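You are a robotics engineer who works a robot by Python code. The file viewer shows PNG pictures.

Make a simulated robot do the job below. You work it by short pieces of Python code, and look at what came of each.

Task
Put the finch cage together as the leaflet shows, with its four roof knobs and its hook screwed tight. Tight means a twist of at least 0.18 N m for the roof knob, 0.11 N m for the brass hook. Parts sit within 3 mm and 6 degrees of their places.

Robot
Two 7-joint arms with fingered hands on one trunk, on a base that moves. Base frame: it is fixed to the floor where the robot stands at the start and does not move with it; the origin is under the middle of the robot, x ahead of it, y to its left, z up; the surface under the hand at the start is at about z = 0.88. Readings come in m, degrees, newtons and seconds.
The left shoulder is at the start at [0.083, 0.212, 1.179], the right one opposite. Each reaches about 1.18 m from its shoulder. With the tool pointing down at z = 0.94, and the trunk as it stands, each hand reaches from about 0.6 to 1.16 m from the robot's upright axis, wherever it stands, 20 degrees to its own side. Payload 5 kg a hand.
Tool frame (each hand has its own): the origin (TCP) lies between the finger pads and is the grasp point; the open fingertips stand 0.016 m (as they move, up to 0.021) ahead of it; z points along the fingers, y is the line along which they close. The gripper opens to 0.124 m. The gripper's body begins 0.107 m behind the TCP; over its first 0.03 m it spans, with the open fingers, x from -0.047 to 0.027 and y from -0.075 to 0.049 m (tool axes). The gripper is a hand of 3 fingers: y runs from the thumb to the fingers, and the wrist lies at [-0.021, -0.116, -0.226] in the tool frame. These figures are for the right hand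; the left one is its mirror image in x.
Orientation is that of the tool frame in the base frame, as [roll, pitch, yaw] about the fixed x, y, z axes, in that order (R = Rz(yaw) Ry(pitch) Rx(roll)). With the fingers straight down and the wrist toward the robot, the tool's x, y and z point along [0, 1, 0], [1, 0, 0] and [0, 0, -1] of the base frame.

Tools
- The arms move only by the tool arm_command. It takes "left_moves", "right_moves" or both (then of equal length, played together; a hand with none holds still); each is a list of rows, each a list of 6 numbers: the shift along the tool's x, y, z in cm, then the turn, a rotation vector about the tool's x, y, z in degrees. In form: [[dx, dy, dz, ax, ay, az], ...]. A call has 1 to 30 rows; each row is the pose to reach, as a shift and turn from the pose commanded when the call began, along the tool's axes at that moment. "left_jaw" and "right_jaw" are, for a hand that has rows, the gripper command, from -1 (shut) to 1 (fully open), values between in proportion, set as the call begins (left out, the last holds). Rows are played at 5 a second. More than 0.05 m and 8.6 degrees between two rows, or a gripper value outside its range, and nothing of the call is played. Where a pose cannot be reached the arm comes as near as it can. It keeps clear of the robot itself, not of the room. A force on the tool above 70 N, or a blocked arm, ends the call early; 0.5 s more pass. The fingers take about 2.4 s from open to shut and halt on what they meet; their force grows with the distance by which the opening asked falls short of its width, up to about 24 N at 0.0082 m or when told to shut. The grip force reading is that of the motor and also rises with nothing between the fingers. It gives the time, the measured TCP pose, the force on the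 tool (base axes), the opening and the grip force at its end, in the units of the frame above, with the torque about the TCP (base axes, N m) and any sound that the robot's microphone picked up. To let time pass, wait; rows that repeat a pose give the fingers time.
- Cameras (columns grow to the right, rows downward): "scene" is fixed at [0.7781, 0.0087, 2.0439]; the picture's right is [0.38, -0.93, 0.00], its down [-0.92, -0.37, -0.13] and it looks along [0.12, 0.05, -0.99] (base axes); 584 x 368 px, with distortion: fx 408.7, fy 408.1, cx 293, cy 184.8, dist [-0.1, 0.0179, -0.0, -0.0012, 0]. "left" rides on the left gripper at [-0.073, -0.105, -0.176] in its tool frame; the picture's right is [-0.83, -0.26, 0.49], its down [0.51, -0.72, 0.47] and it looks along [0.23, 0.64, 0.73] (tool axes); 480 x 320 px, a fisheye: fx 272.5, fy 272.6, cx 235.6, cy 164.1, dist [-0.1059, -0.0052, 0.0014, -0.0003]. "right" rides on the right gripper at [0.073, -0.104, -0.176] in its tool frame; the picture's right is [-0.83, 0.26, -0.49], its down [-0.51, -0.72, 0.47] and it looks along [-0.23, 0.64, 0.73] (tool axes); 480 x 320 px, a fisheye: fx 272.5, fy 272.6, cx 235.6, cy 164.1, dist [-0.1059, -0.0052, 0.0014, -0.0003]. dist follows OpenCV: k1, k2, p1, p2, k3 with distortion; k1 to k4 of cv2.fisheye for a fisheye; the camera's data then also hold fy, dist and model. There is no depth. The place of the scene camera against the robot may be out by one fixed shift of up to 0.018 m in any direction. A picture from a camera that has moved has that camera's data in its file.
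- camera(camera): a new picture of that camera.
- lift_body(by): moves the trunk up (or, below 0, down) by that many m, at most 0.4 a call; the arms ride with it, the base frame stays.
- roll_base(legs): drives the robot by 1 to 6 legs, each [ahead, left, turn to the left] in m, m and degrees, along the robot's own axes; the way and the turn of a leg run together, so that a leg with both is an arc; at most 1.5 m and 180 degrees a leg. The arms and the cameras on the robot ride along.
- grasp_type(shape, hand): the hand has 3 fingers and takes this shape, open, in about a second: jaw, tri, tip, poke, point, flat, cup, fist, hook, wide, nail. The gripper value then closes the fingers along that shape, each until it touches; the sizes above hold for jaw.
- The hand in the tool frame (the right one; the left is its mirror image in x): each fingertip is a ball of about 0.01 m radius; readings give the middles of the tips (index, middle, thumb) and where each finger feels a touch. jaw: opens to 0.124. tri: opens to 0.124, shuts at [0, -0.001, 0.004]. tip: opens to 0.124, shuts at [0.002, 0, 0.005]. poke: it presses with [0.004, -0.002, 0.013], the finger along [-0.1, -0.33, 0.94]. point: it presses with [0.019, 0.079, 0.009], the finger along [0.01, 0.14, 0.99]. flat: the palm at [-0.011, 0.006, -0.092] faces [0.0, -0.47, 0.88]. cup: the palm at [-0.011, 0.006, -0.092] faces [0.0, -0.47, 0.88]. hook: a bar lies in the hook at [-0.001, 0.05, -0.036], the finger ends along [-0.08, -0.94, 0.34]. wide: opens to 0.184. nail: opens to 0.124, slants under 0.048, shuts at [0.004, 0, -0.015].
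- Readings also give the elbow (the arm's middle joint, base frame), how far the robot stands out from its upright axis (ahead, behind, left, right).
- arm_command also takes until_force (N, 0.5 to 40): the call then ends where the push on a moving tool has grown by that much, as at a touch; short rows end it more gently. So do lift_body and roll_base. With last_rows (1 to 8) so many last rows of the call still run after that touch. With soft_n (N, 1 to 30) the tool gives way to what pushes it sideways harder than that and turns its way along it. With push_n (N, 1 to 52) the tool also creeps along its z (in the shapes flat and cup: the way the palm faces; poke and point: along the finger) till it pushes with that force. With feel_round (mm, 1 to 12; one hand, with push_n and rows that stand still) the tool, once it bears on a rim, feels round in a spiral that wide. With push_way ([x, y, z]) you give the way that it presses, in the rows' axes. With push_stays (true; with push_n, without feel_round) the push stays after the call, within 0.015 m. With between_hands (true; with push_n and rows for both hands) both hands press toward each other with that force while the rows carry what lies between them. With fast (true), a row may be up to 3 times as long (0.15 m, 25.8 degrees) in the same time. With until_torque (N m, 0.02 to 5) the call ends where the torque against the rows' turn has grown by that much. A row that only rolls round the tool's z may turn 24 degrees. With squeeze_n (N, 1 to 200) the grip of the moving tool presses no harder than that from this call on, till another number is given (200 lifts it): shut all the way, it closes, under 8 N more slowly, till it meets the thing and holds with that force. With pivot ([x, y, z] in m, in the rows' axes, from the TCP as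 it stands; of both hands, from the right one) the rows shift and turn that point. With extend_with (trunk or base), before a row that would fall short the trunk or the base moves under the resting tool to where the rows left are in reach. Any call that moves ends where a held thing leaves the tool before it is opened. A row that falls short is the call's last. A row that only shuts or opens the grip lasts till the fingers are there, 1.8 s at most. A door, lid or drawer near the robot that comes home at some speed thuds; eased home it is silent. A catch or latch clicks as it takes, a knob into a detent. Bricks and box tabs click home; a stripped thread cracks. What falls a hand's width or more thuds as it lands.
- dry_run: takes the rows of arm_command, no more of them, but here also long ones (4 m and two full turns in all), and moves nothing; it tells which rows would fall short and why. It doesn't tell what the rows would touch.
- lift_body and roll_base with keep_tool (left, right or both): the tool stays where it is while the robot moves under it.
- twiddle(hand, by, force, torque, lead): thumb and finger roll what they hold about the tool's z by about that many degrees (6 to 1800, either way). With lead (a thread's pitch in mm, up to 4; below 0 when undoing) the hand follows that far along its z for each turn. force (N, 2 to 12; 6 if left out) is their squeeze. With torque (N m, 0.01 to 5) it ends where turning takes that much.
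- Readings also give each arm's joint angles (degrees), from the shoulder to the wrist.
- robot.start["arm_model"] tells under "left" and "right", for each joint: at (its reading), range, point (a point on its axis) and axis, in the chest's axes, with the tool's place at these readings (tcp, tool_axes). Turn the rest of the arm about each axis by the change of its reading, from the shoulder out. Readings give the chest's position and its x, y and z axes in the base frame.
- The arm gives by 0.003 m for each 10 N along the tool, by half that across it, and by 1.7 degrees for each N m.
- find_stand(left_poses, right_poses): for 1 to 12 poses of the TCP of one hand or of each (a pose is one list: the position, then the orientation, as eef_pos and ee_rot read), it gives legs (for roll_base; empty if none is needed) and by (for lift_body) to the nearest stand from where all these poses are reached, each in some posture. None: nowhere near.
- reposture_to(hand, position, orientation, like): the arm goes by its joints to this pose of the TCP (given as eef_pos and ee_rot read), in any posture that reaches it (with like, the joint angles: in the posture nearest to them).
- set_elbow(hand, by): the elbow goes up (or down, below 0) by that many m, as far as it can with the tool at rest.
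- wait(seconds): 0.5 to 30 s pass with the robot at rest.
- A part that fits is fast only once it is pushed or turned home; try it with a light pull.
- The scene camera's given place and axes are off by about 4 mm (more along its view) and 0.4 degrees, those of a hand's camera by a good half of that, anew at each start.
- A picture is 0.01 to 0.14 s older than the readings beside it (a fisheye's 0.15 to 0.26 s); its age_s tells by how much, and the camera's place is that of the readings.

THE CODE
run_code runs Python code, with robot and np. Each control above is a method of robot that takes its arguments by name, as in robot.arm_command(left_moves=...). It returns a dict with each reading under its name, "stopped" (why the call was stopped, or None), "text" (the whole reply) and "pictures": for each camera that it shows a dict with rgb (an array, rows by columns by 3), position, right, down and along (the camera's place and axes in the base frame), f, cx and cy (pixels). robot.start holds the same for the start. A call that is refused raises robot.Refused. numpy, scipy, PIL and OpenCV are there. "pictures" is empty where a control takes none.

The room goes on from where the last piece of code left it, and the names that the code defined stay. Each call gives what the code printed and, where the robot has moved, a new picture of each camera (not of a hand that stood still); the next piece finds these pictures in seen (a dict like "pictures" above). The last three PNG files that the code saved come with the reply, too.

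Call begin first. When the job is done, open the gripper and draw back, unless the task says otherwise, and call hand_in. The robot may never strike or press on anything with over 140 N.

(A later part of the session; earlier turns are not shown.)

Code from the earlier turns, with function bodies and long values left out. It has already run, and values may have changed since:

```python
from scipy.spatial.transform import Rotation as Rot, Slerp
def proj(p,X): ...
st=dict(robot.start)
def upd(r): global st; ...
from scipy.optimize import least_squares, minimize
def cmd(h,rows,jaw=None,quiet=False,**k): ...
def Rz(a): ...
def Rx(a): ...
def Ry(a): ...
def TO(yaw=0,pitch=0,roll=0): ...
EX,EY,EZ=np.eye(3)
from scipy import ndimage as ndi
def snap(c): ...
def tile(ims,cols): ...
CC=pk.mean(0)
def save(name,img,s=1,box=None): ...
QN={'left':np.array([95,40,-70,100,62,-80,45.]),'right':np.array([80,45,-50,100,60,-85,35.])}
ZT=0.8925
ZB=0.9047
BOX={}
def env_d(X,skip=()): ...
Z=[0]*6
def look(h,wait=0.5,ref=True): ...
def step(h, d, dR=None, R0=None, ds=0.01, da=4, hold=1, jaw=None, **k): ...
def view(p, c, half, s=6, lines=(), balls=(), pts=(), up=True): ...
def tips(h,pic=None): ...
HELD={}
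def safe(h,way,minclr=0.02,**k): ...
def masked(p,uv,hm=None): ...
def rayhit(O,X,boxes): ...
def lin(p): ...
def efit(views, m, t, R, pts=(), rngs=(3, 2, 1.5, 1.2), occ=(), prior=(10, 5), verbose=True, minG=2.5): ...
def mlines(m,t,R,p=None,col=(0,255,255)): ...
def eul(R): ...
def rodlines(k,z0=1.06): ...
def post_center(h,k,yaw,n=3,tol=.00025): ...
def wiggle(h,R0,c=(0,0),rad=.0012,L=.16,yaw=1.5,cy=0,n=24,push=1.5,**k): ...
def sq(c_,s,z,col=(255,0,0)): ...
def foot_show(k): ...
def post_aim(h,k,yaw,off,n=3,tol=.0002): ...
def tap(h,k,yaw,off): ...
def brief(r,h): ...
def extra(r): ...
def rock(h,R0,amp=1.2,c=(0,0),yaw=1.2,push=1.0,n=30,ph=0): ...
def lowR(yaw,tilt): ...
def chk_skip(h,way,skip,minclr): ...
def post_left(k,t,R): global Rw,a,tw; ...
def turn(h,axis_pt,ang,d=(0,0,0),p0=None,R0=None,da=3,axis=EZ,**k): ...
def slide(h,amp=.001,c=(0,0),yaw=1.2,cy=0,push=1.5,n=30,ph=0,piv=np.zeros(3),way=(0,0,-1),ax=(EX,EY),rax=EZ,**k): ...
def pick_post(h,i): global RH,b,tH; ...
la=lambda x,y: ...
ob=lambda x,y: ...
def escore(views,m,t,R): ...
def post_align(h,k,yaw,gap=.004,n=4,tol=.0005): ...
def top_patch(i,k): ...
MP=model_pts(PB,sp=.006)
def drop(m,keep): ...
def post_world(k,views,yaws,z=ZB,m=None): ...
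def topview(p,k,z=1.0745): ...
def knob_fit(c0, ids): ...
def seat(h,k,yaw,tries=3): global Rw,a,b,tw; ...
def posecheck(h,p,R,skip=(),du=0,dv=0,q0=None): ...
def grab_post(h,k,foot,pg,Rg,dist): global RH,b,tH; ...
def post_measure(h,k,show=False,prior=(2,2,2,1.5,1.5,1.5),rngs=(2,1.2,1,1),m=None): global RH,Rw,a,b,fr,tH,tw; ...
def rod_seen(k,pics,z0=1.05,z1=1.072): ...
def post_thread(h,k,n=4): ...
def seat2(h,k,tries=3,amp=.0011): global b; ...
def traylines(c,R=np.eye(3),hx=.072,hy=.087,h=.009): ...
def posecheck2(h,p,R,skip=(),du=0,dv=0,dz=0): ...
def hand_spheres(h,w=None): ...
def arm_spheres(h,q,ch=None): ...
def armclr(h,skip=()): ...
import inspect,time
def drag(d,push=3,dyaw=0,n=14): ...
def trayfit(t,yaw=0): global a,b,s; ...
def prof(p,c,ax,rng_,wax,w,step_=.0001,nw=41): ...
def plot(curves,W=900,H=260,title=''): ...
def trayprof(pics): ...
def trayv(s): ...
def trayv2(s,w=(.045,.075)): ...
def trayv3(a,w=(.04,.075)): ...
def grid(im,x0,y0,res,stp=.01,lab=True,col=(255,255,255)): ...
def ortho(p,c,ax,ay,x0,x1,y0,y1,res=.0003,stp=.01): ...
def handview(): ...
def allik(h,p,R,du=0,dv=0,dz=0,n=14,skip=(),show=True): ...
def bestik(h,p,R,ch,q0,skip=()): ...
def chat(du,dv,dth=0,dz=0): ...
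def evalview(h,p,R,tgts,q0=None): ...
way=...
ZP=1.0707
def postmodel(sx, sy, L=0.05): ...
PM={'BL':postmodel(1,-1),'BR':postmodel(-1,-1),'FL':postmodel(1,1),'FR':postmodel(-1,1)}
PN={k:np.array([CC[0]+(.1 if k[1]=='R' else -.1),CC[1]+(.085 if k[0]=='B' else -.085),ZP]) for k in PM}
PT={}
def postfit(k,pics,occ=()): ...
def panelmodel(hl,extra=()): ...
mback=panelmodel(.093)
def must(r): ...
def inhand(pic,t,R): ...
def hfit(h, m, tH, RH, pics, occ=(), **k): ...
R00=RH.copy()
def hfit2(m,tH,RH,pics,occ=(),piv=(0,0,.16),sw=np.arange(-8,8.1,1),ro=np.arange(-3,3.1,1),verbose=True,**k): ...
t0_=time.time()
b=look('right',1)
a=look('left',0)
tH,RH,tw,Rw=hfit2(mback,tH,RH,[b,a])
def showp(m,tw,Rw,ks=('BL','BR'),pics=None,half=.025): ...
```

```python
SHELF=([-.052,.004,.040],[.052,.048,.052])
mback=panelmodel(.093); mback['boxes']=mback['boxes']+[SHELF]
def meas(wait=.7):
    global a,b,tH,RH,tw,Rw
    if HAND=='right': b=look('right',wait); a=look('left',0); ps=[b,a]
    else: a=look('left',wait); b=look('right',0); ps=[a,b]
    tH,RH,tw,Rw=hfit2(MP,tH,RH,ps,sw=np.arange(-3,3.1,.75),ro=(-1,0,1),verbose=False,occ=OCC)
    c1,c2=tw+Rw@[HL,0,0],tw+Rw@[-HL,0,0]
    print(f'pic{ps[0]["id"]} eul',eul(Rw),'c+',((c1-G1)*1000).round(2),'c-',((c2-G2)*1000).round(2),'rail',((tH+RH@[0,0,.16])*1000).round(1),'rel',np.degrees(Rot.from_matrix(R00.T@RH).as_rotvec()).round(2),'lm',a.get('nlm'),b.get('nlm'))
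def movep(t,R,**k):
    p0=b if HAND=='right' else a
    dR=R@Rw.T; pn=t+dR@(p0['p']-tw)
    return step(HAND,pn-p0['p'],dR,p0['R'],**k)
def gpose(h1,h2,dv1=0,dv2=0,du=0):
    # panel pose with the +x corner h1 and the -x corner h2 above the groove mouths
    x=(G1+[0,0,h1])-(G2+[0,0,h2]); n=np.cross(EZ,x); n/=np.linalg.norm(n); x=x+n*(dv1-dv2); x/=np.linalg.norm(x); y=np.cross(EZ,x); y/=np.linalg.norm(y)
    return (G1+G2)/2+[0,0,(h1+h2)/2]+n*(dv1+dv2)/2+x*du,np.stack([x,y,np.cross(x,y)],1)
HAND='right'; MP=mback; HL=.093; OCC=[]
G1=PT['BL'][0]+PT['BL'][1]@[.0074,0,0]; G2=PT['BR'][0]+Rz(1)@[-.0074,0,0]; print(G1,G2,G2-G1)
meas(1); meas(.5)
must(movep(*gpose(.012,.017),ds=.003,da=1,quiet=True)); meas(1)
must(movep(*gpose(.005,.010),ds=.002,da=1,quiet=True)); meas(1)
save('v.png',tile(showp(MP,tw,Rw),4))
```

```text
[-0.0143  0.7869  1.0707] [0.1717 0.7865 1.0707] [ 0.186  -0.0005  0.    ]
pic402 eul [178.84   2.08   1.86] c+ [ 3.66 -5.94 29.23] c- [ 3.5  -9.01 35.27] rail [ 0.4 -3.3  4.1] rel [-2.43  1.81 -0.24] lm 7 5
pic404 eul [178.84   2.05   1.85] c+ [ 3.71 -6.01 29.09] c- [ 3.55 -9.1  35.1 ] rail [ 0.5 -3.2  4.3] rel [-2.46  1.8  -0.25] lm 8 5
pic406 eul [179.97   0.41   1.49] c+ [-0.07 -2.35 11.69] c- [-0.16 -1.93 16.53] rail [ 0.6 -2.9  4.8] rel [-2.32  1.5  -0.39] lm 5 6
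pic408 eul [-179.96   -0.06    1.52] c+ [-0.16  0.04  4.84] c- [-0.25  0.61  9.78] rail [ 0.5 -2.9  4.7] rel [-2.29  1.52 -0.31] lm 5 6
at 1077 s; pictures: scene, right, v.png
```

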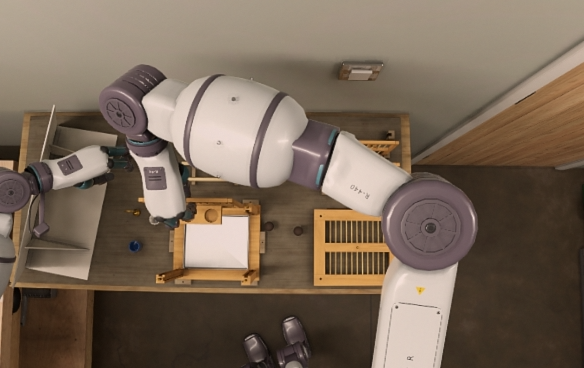

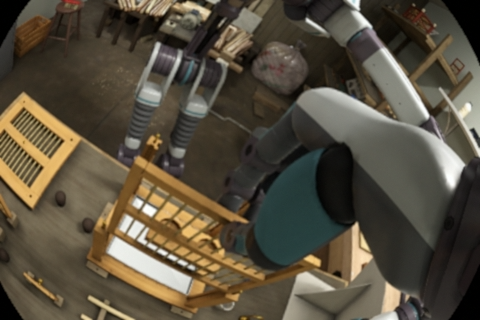

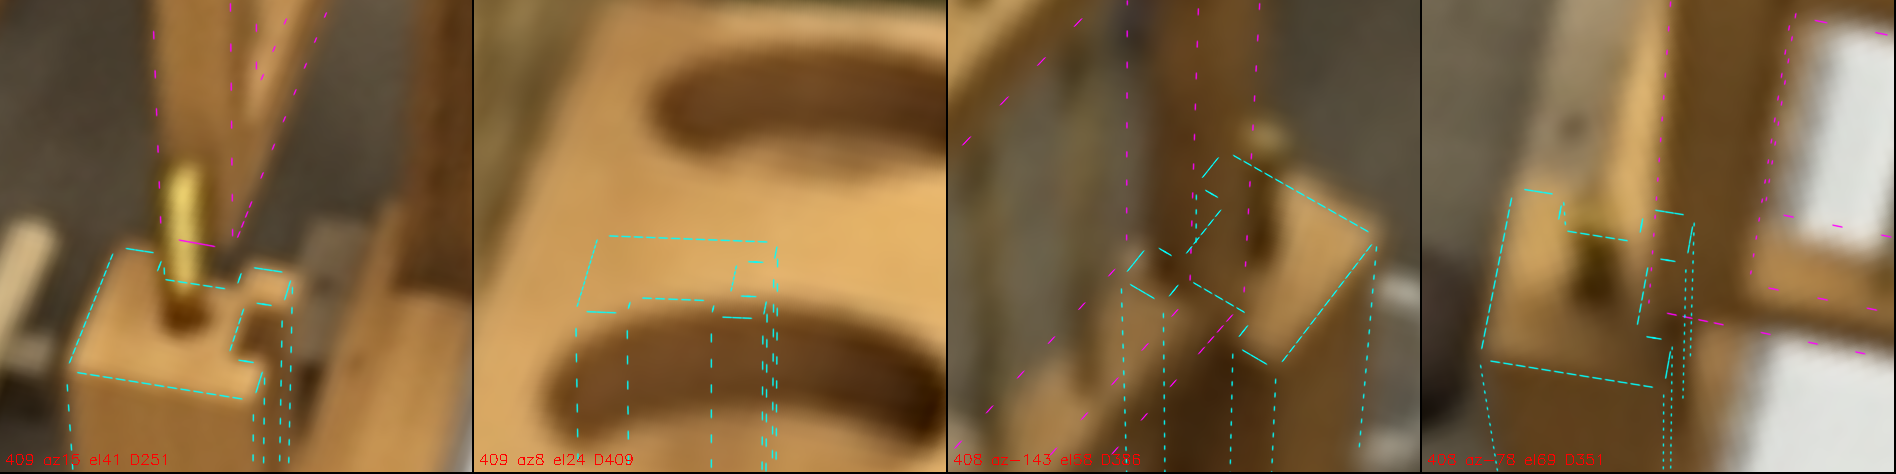

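```python
r=step('right',[0,-.0001,-.0078],ds=.001,until_force=1.5); meas(.7)
save('v.png',tile(showp(MP,tw,Rw),4))
```

```text
t=1079.2 stop=None r p=[0.0757 0.7858 1.2351] ypr=[-179.72    4.2     0.  ] F=[ 0.1 -1.  -0.9] T=[ 0.01 -0.03 -0.02] w=0.0047 g=18.0 right_touch: [[0.013, 0.0021, 0.0039], [-0.0132, 0.0005, 0.0037], [0.0004, -0.0059, 0.0029]]
pic410 eul [179.84   0.16   1.13] c+ [-1.39  0.35 -2.52] c- [-1.46  0.31  1.13] rail [-0.3 -2.9  5.1] rel [-2.11  1.1  -0.52] lm 6 6
at 1080 s; pictures: scene, right, v.png
```

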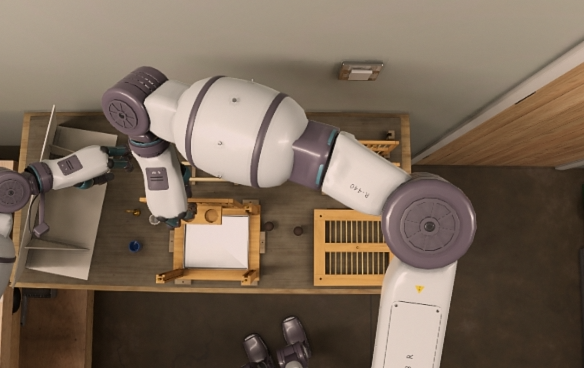

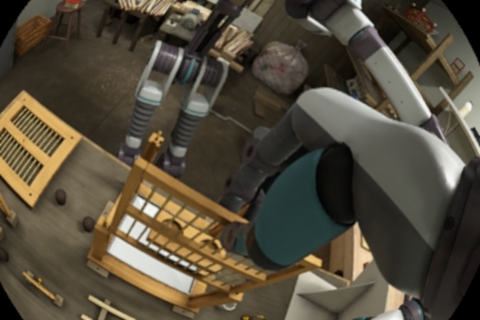

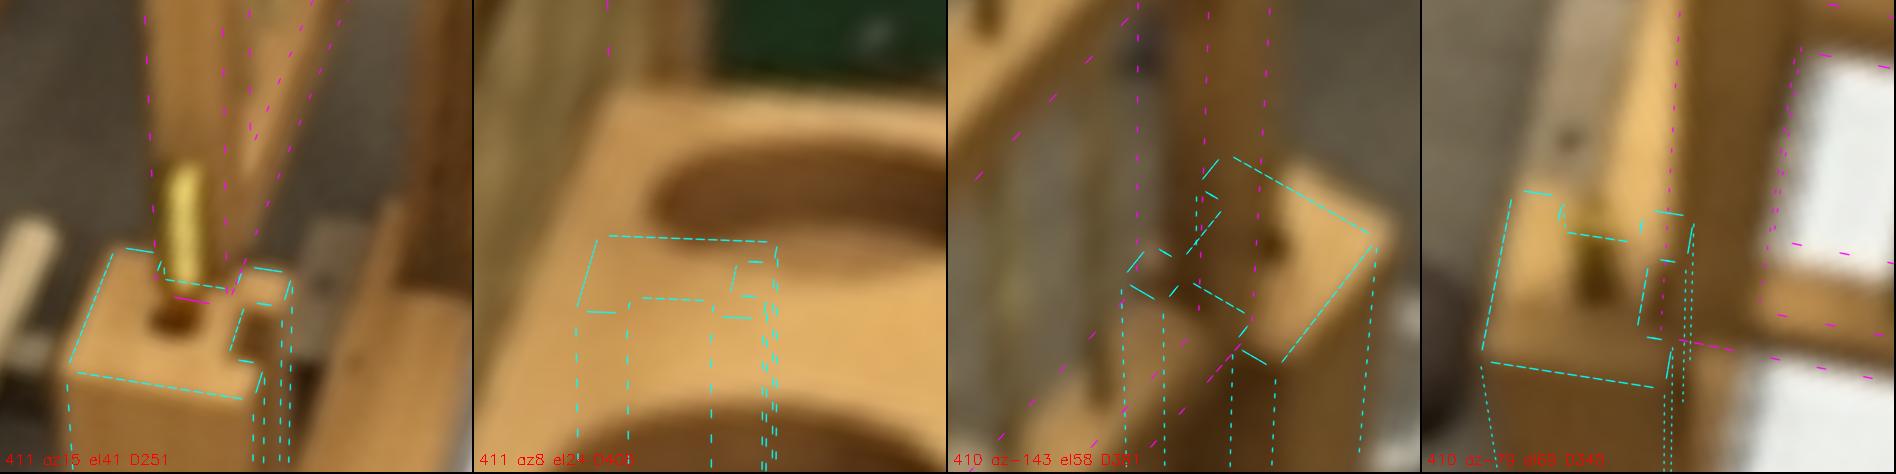

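```python
must(movep(*gpose(-.0035,.0008,dv1=-.0002,dv2=0),ds=.001,da=.5,quiet=True)); meas(.7)
r=step('right',[0,0,-.005],ds=.001,until_force=1.5); meas(.7)
save('v.png',tile(showp(MP,tw,Rw),4))
```

```text
pic412 eul [179.8   -0.29   0.8 ] c+ [-1.51  0.44 -2.68] c- [-1.56  0.23 -0.09] rail [-0.  -2.8  5. ] rel [-2.03  0.77 -0.61] lm 6 6
t=1082.9 stop=None r p=[0.0761 0.7851 1.2301] ypr=[-179.62    3.7     0.  ] F=[-0.3 -0.1 -0.3] T=[-0.02  0.01  0.03] w=0.0039 g=18.3 right_touch: [[0.0124, 0.0025, 0.0038], [-0.0133, 0.0011, 0.005], [0.0, -0.0059, 0.0032]]
pic414 eul [179.77  -0.09   0.99] c+ [-1.47  0.46 -7.5 ] c- [-1.53  0.17 -4.28] rail [-0.2 -3.   4.8] rel [-1.89  0.96 -0.64] lm 5 6
at 1084 s; pictures: scene, right, v.png
```

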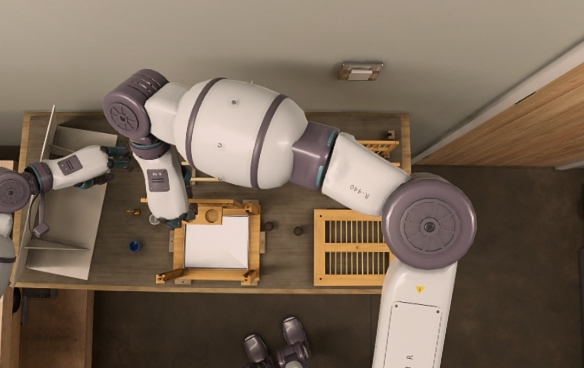

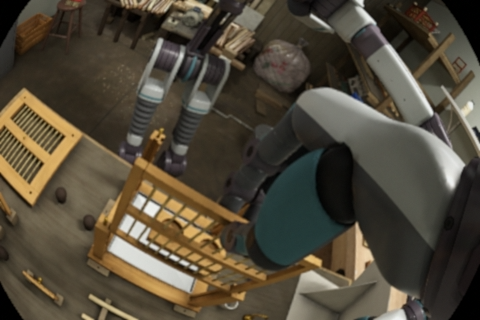

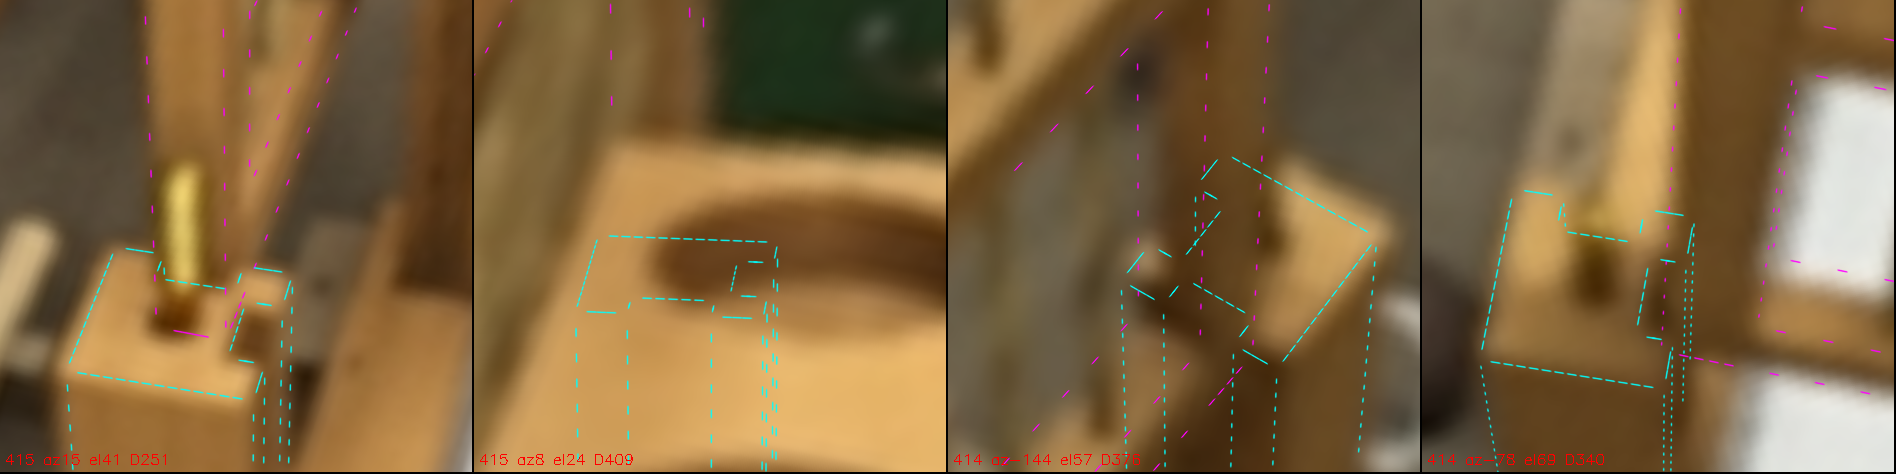

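```python
G1[1]+=.0003; G2[1]+=.0002
must(movep(*gpose(-.016,-.016),ds=.002,da=.5,until_force=2)); meas(.7)
must(movep(*gpose(-.035,-.035),ds=.003,da=.5,until_force=2)); meas(.7)
must(movep(*gpose(-.08,-.08),ds=.004,da=.5,until_force=2)); meas(.7)
save('v.png',tile(showp(MP,tw,Rw),4))
```

```text
t=1085.6 stop=None r p=[0.0803 0.7847 1.2193] ypr=[-179.57    3.7    -0.8 ] F=[ 1.1 -1.2 -0.3] T=[-0.05  0.04  0.05] w=0.0039 g=17.9 right_touch: [[0.0111, 0.0019, 0.0035], [-0.0127, 0.0008, 0.0041], [-0.0008, -0.0051, 0.0034]]
pic416 eul [179.62  -0.16  -0.47] c+ [ -1.09   0.51 -16.  ] c- [ -1.13  -0.15 -17.52] rail [-0.  -2.7  5.4] rel [-2.05  0.48 -0.75] lm 6 6
t=1088.3 stop=None r p=[0.0796 0.7845 1.2017] ypr=[-179.7    3.9   -0.3] F=[ 0.6  0.3 -0.5] T=[-0.01 -0.04  0.01] w=0.0051 g=17.8 right_touch: [[0.012, 0.002, 0.0048], [-0.0131, 0.0007, 0.0033], [-0.0017, -0.0073, 0.0026]]
pic418 eul [179.91  -0.16  -0.04] c+ [ -0.03   0.33 -34.31] c- [ -0.06   0.61 -34.43] rail [-0.2 -2.8  5.1] rel [-2.06  0.33 -0.48] lm 5 6
t=1091.9 stop=None r p=[0.0797 0.7839 1.1558] ypr=[-179.59    4.4    -0.4 ] F=[-0.2 -0.3 -0.5] T=[ 0.01 -0.    0.01] w=0.0047 g=18.0 right_touch: [[0.0116, 0.001, 0.0044], [-0.0123, 0.0005, 0.0041], [-0.0009, -0.0075, 0.0034]]
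pic420 eul [-179.96   -0.33    0.03] c+ [ -0.05  -0.13 -79.65] c- [ -0.08   0.56 -79.54] rail [-0.5 -3.2  4.4] rel [-2.73  0.39 -0.36] lm 6 4
at 1093 s; pictures: scene, right, v.png
```

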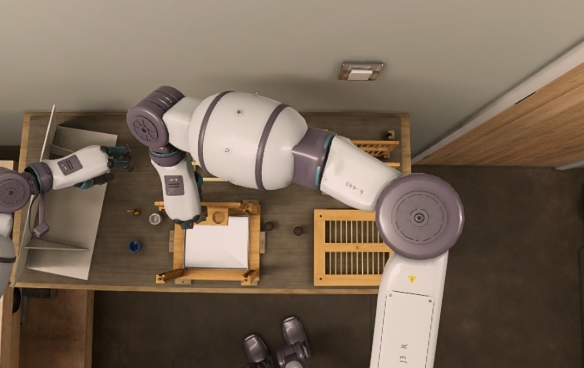

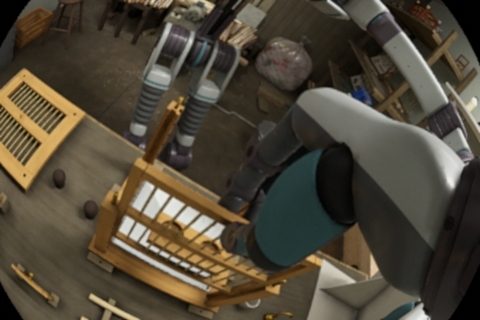

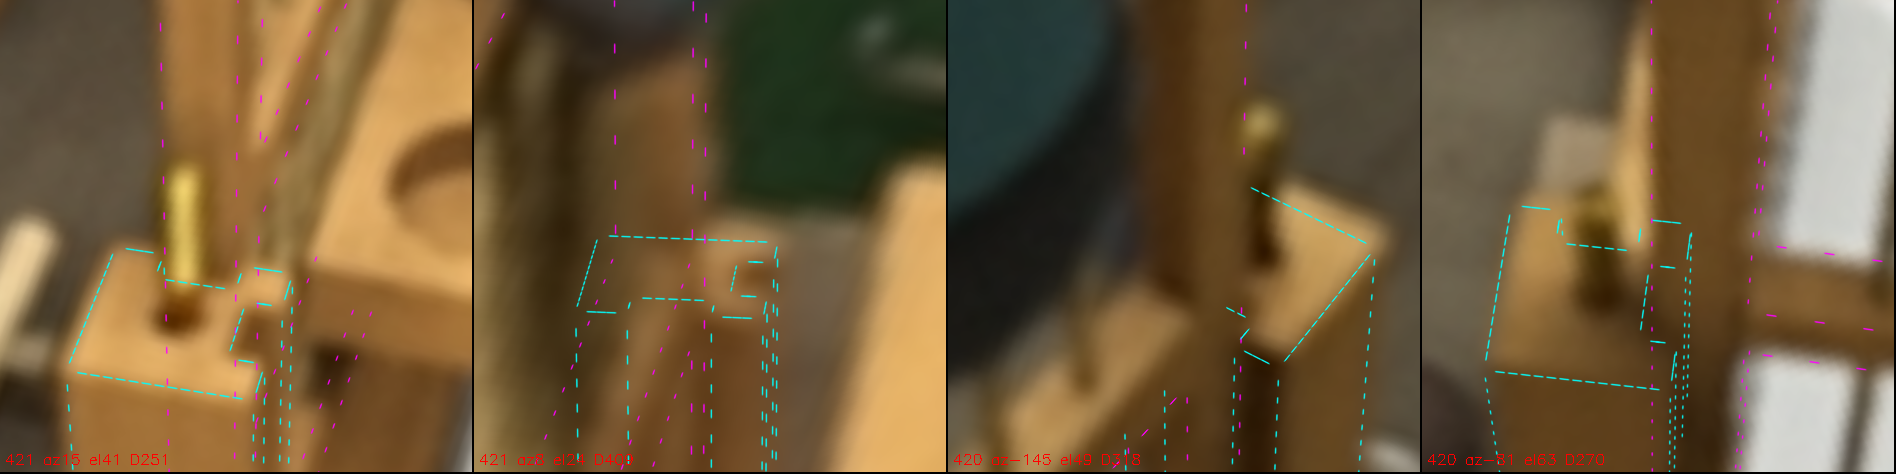

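```python
must(step('right',[-.0008,0.0003,-.078],ds=.005,until_force=2)); meas(.5)
r=step('right',[0,0,-.013],ds=.001,until_force=3); meas(.5)
save('v.png',tile(showp(MP,tw,Rw),4))
```

```text
t=1096.4 stop=None r p=[0.0773 0.7853 1.0774] ypr=[-179.59    4.4    -0.4 ] F=[ 0.3  0.1 -1.5] T=[-0.04 -0.02  0.04] w=0.0047 g=18.3 right_touch: [[0.0118, 0.0014, 0.0037], [-0.0133, 0.0015, 0.0045], [-0.0004, -0.0073, 0.0028]]
pic422 eul [-179.81    0.04    0.07] c+ [  -1.78   -0.2  -157.54] c- [  -1.81    0.99 -157.32] rail [-1.  -3.3  4.3] rel [-2.36  0.42 -0.17] lm 5 4
t=1099.5 stop=TOUCH row 10  r p=[0.0779 0.7857 1.0705] ypr=[-179.59    4.4    -0.4 ] F=[-0.3 -0.7  1.3] T=[-0.03  0.01 -0.02] w=0.0047 g=17.8 right_touch: [[0.0122, 0.0011, 0.0043], [-0.0137, 0.001, 0.0048], [-0.0011, -0.0066, 0.0028]]
pic424 eul [-179.8    -0.31    0.2 ] c+ [  -2.04    0.36 -165.44] c- [  -2.07    1.56 -164.8 ] rail [-1.8 -3.2  4.4] rel [-2.74  0.58 -0.17] lm 6 4
at 1100 s; pictures: scene, right, v.png
```

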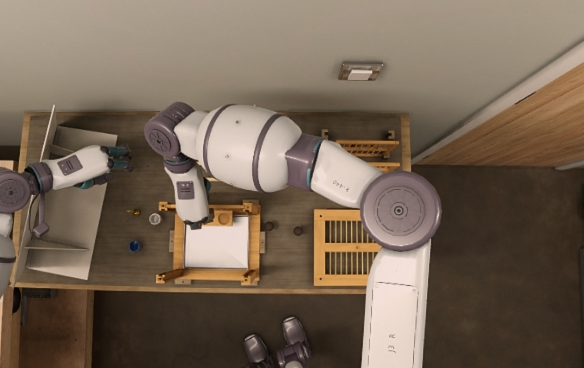

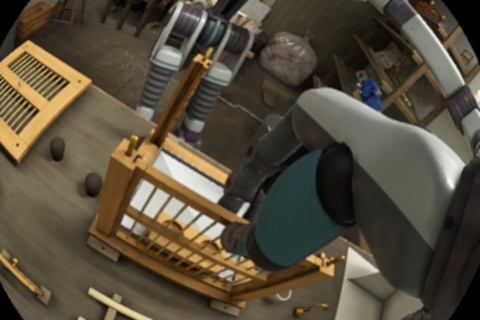

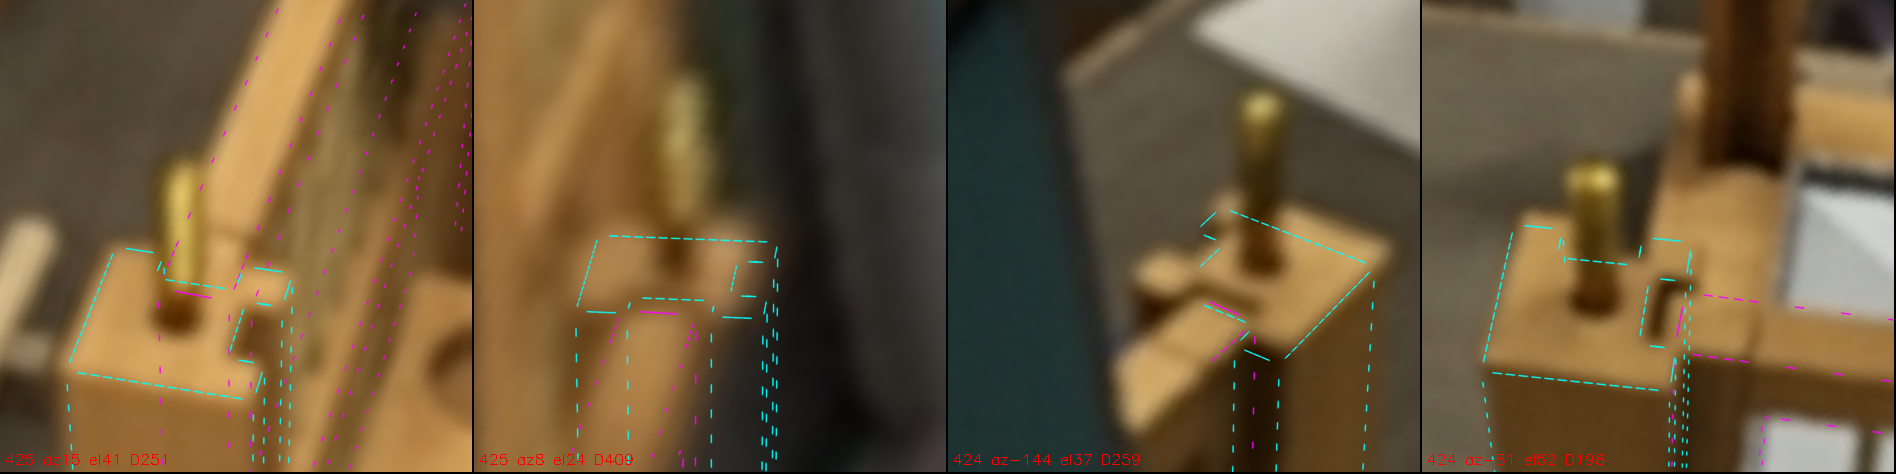

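```python
r=cmd('right',[Z]*6,jaw=-.45)
must(step('right',[0,0,.06],ds=.01,quiet=True)); HELD.pop('right')
BOX['pback']=(np.array([CC[0]-.093,CC[1]+.081,ZB]),np.array([CC[0]+.093,CC[1]+.089,ZP]))
BOX['shelf']=(np.array([CC[0]-.053,CC[1]+.035,ZB+.04]),np.array([CC[0]+.053,CC[1]+.081,ZB+.06]))
b=look('right'); a=look('left',0); b1=b
must(safe('right',[(np.array([CC[0],.7873,1.22]),TO(179,4)),(np.array([.2,.79,1.22]),TO(135,4)),(np.array([.28,.78,1.22]),TO(90,4))],minclr=.03))
b=look('right'); b2=b
must(safe('right',[(np.array([.25,.76,1.2]),TO(45,4))],minclr=.03))
b=look('right'); s=look('scene',0); a=look('left',0)
c=np.array([CC[0],.76,.96])
save('v.png',tile([view(p,c,(.11,.09),k) for p,k in((a,5),(b2,5),(b,5),(s,12))],2))
```

```text
t=1102.5 stop=None r p=[0.0779 0.7858 1.0703] ypr=[-179.69    4.2    -0.4 ] F=[-0.1  0.   0.1] T=[-0.    0.02  0.03] w=0.0337 g=0.1 left_mean force: [-0.16, -0.07, -0.06] | right_mean force: [-0.05, -0.09, 0.19]
t=1108.8 stop=None r p=[0.2804 0.7808 1.221 ] ypr=[90.17  4.    0.1 ] F=[-0.4 -1.9  0.6] T=[ 0.01  0.02 -0.02] w=0.0337 g=0.0 
   clr plan (np.float64(0.067), 2) now (np.float64(0.135), 1) q [140.6, 79.9, -123.8, 120.4, 119.1, -55.4, -32.5]
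t=1111.6 stop=None r p=[0.2483 0.7599 1.1986] ypr=[44.97  4.1   0.1 ] F=[-0.7 -0.2  0.4] T=[-0.   -0.03  0.02] w=0.0337 g=0.0 
   clr plan (np.float64(0.102), 0) now (np.float64(0.101), 0) q [134.9, 79.1, -121.1, 137.0, 69.4, -56.2, 45.3]
at 1112 s; pictures: scene, right, v.png
```

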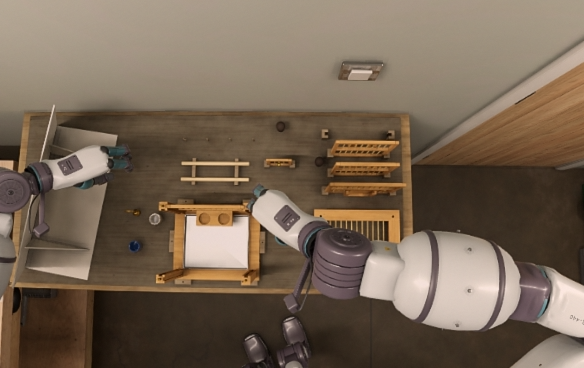

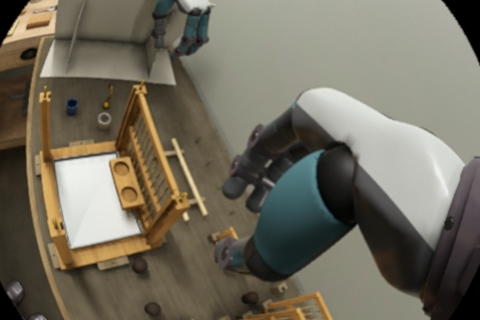

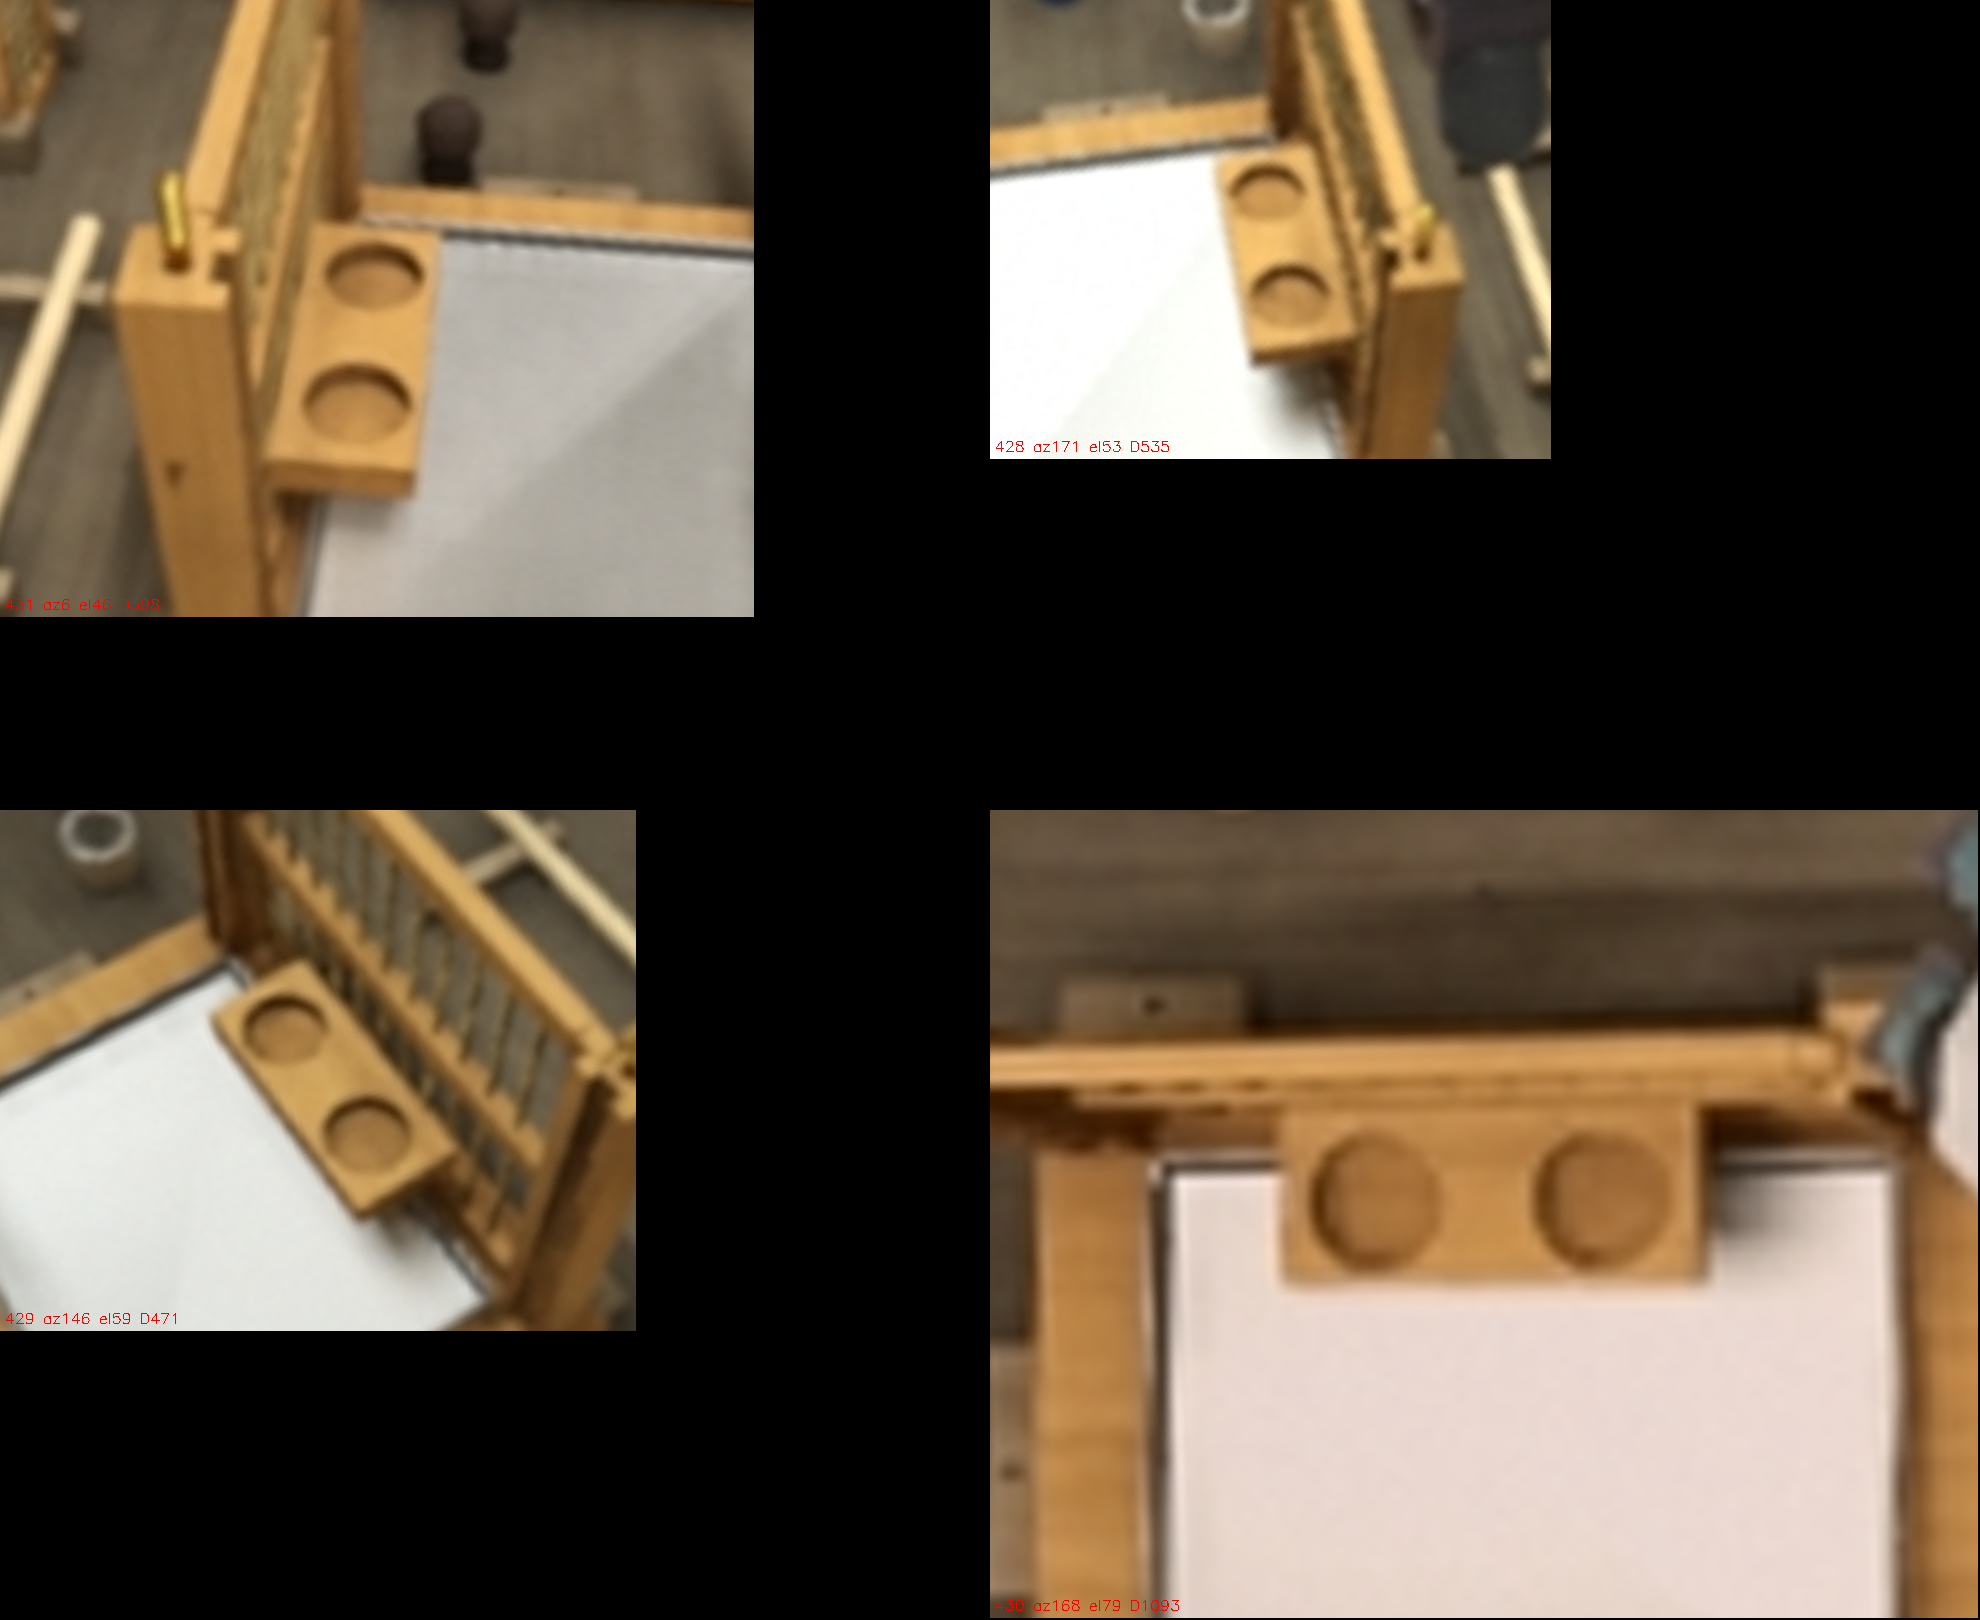

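```python
def edge_search(p,uv,n,rg,sign=0):
    d=n[:,::-1]*[1,-1]; ss=np.arange(-rg-.5,rg+.51,.1); I=0
    for k in(-1,0,1):
        g=uv[:,None]+ss[None,:,None]*n[:,None]+.7*k*d[:,None]
        I=I+np.stack([ndi.map_coordinates(lin(p)[...,ch],[g[...,1],g[...,0]],order=3,mode='nearest') for ch in range(3)],-1)/3
    D=I[:,10:]-I[:,:-10]; G=np.linalg.norm(D,axis=2) if sign==0 else sign*D.sum(2)/1.732
    s2=ss[5:-5]; j=G.argmax(1); gm=G.max(1); good=(j>0)&(j<len(s2)-1)&(gm>3)
    return good,uv+s2[j][:,None]*n,gm
def circ(x,th): return np.stack([x[0]+x[3]*np.cos(th),x[1]+x[3]*np.sin(th),np.full(len(th),x[2])],1)
def cfit(pics,c,r,free=(1,1,1,1),sign=0,rngs=(2.5,1.8,1.2),arc=None,verbose=True,occ=()):
    x0=np.r_[c,r]; fm=np.array(free,float); d=np.zeros(4); th0=np.linspace(0,2*np.pi,48,endpoint=False)
    for rg in rngs:
        x=x0+d*fm/1000; mt=[]
        for p in pics:
            th=th0
            if arc is not None:
                w=x[:3]-p['position']; az=np.arctan2(w[1],w[0]); th=th0[np.cos(th0-az)*np.sign(arc)>np.cos(np.radians(abs(arc)))]
            X=circ(x,th); uv=proj(p,X); t=proj(p,circ(x,th+.01))-uv; t/=np.linalg.norm(t,axis=1)[:,None]; n=t[:,::-1]*[1,-1]
            n*=np.sign(((uv-proj(p,x[:3]))*n).sum(1))[:,None]
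            g,u,gm=edge_search(p,uv,n,rg,sign); g&=~masked(p,uv)
            if len(occ): g&=~rayhit(p['position'],X,occ)
            mt.append((th[g],u[g],n[g],np.clip(gm[g]/20,.2,1)))
        f=lambda d:np.concatenate([d/30]+[((proj(p,circ(x0+d*fm/1000,th))-u)*n).sum(1)*w/.3 for p,(th,u,n,w) in zip(pics,mt) if len(th)])
        S=least_squares(f,d,loss='cauchy',f_scale=1.5); d=S.x
    x=x0+d*fm/1000
    if verbose: print('cfit',x.round(4),'n',[len(m[0]) for m in mt],'med',round(np.median(np.abs(S.fun[4:]))*.3,2))
    return x
def clines(x,col=(0,255,255),n=36):
    th=np.linspace(0,2*np.pi,n+1); X=circ(x,th); return [(X[i],X[i]+(X[i+1]-X[i])*.5,col) for i in range(n)]
# shelf corner (front-left top) by hand, then circles
print([proj(p,np.array([CC[0]-.053,CC[1]+.037,.957])).round(1) for p in(a,b2,b,s)])
HO=[]
for sg in(-1,1):
    HO.append(cfit([a,b2,b,s],[CC[0]-.001+sg*.028,CC[1]+.058,.957],.016,sign=1,rngs=(3,2.5,1.8,1.2)))
CW=cfit([a,b2,b,s],[-.092,.760,ZT+.033],.015,sign=-1,rngs=(3,2.5,1.8,1.2)); CBl=cfit([a,b2,b,s],[-.146,.685,ZT+.033],.015,rngs=(3,2.5,1.8,1.2))
Ls=sum([clines(x) for x in HO+[CW,CBl]],[])
save('v.png',tile([view(p,c_,(.06,.05),k,Ls) for c_ in(c,np.array([-.12,.725,.92])) for p,k in((a,6),(b2,9),(b,8),(s,13))],4))
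```

```text
[array([405.5, 155.5]), array([183.9, 157.5]), array([106.6, 155.1]), array([193.3, 227.1])]
cfit [0.0512 0.7633 0.9487 0.0154] n [48, 48, 48, 48] med 0.1
cfit [0.1034 0.7634 0.9486 0.0154] n [48, 44, 48, 47] med 0.11
cfit [-0.092   0.7616  0.9205  0.0158] n [48, 41, 48, 48] med 0.18
cfit [-0.1459  0.6857  0.9229  0.0112] n [30, 48, 48, 46] med 0.1
at 1112 s; pictures: v.png
```

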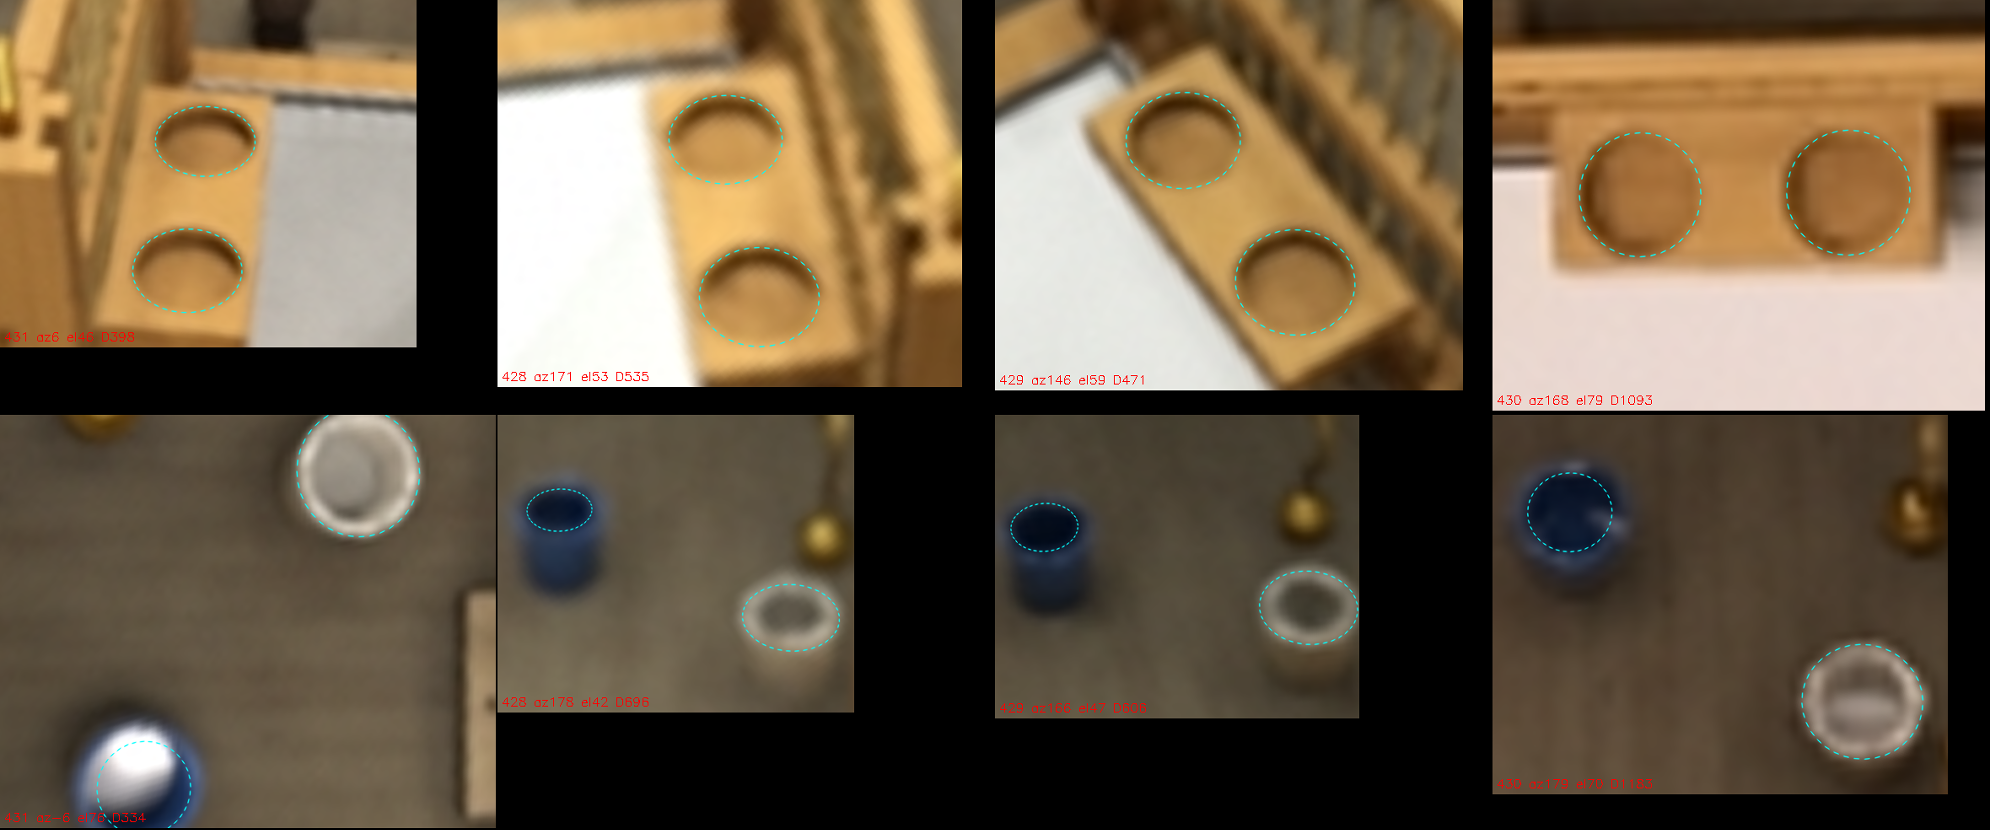

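```python
BOX['shelf']=(np.array([CC[0]-.053,CC[1]+.042,ZB+.032]),np.array([CC[0]+.053,CC[1]+.081,.9487]))
print(BOX['small'])
def lean(yaw,l,pitch=0): return TO(yaw,pitch)@Ry(-l)
print(lean(90,12)[:,2])
seq=[([-.146,.686,.919],lean(15,6)),([-.092,.7616,.919],lean(10,6)),([-.06,.72,1.14],lean(45,6)),([.103,.76,1.14],lean(92,12)),([.103,.76,.968],lean(92,12)),([.051,.76,.968],lean(90,12))]
for du,dv,dth in((0,0,0),(-.08,-.12,-25),(-.08,-.12,0),(-.04,-.08,-12)):
    ch=chat(du,dv,dth); q=np.array(QN['left'],float)+[20,0,-40,0,0,0,30]; print(du,dv,dth)
    for p_,R_ in seq:
        q,e,m=bestik('left',np.array(p_),R_,ch,q); X_,r_=arm_spheres('left',q,ch); d=env_d(X_,skip=['small','shelf'])-r_; d[:3]=1
        print('  ',p_,q.round(),f'e{e:.1f} m{m:.0f} clr {d.min():.3f}@{d.argmin()} arm {d[10:].min():.3f}')
```

```text
([-0.17, 0.67, 0.8925], [-0.07, 0.8, 0.96])
[ 0.      0.2079 -0.9781]
0 0 0
   [-0.146, 0.686, 0.919] [  93.   50. -113.  116.   34.  -49.   84.] e0.0 m28 clr 0.027@11 arm 0.027
   [-0.092, 0.7616, 0.919] [  92.   40. -110.  107.   39.  -48.   79.] e0.0 m37 clr 0.024@11 arm 0.024
   [-0.06, 0.72, 1.14] [ 111.   36. -105.  123.   57.  -85.  112.] e0.0 m21 clr 0.089@3 arm 0.201
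   [0.103, 0.76, 1.14] [ 129.   -2. -120.  104.   93.  -88.  168.] e0.2 m4 clr 0.083@4 arm 0.220
   [0.103, 0.76, 0.968] [  96.    3. -110.   99.   64. -105.  169.] e0.2 m3 clr 0.008@3 arm 0.058
   [0.051, 0.76, 0.968] [  97.    9. -110.  102.   61. -102.  165.] e0.2 m7 clr 0.007@3 arm 0.052
-0.08 -0.12 -25
   [-0.146, 0.686, 0.919] [  94.   63. -114.  116.   32.  -55.   95.] e0.0 m28 clr 0.027@11 arm 0.027
   [-0.092, 0.7616, 0.919] [  93.   53. -111.  106.   38.  -52.   89.] e0.0 m36 clr 0.006@16 arm 0.006
   [-0.06, 0.72, 1.14] [ 120.   46. -117.  118.   61.  -85.  121.] e0.0 m26 clr 0.089@3 arm 0.207
   [0.103, 0.76, 1.14] [ 126.   11. -127.   93.   96.  -92.  168.] e0.2 m4 clr 0.083@4 arm 0.220
   [0.103, 0.76, 0.968] [  98.   16. -111.   89.   70. -102.  171.] e0.2 m1 clr 0.008@3 arm 0.058
   [0.051, 0.76, 0.968] [  97.   22. -110.   93.   66. -102.  167.] e0.2 m5 clr 0.007@3 arm 0.052
-0.08 -0.12 0
   [-0.146, 0.686, 0.919] [  96.   32. -115.  102.   40.  -49.   88.] e0.0 m32 clr 0.027@11 arm 0.027
   [-0.092, 0.7616, 0.919] [  88.   24. -103.   90.   45.  -51.   73.] e0.0 m44 clr 0.024@11 arm 0.024
   [-0.06, 0.72, 1.14] [ 108.   20. -101.  104.   59.  -85.  110.] e0.0 m30 clr 0.089@3 arm 0.200
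   [0.103, 0.76, 1.14] [ 117.  -13. -113.   77.   87.  -97.  156.] e0.1 m10 clr 0.083@4 arm 0.220
   [0.103, 0.76, 0.968] [  95.  -12. -109.   72.   65. -100.  158.] e0.1 m11 clr 0.008@3 arm 0.058
   [0.051, 0.76, 0.968] [  96.   -7. -110.   77.   64.  -98.  156.] e0.1 m16 clr 0.007@3 arm 0.052
-0.04 -0.08 -12
   [-0.146, 0.686, 0.919] [  95.   53. -115.  113.   34.  -51.   90.] e0.0 m31 clr 0.027@11 arm 0.027
   [-0.092, 0.7616, 0.919] [  94.   44. -112.  104.   40.  -49.   84.] e0.0 m35 clr 0.019@16 arm 0.019
   [-0.06, 0.72, 1.14] [ 114.   39. -109.  117.   59.  -85.  115.] e0.0 m27 clr 0.089@3 arm 0.203
   [0.103, 0.76, 1.14] [ 127.    2. -125.   95.   95.  -89.  166.] e0.1 m6 clr 0.083@4 arm 0.220
   [0.103, 0.76, 0.968] [  98.    7. -111.   90.   68. -102.  168.] e0.2 m4 clr 0.008@3 arm 0.058
   [0.051, 0.76, 0.968] [  97.   13. -111.   94.   64. -101.  164.] e0.1 m8 clr 0.007@3 arm 0.052
at 1112 s; pictures: none, as the robot has not moved
```

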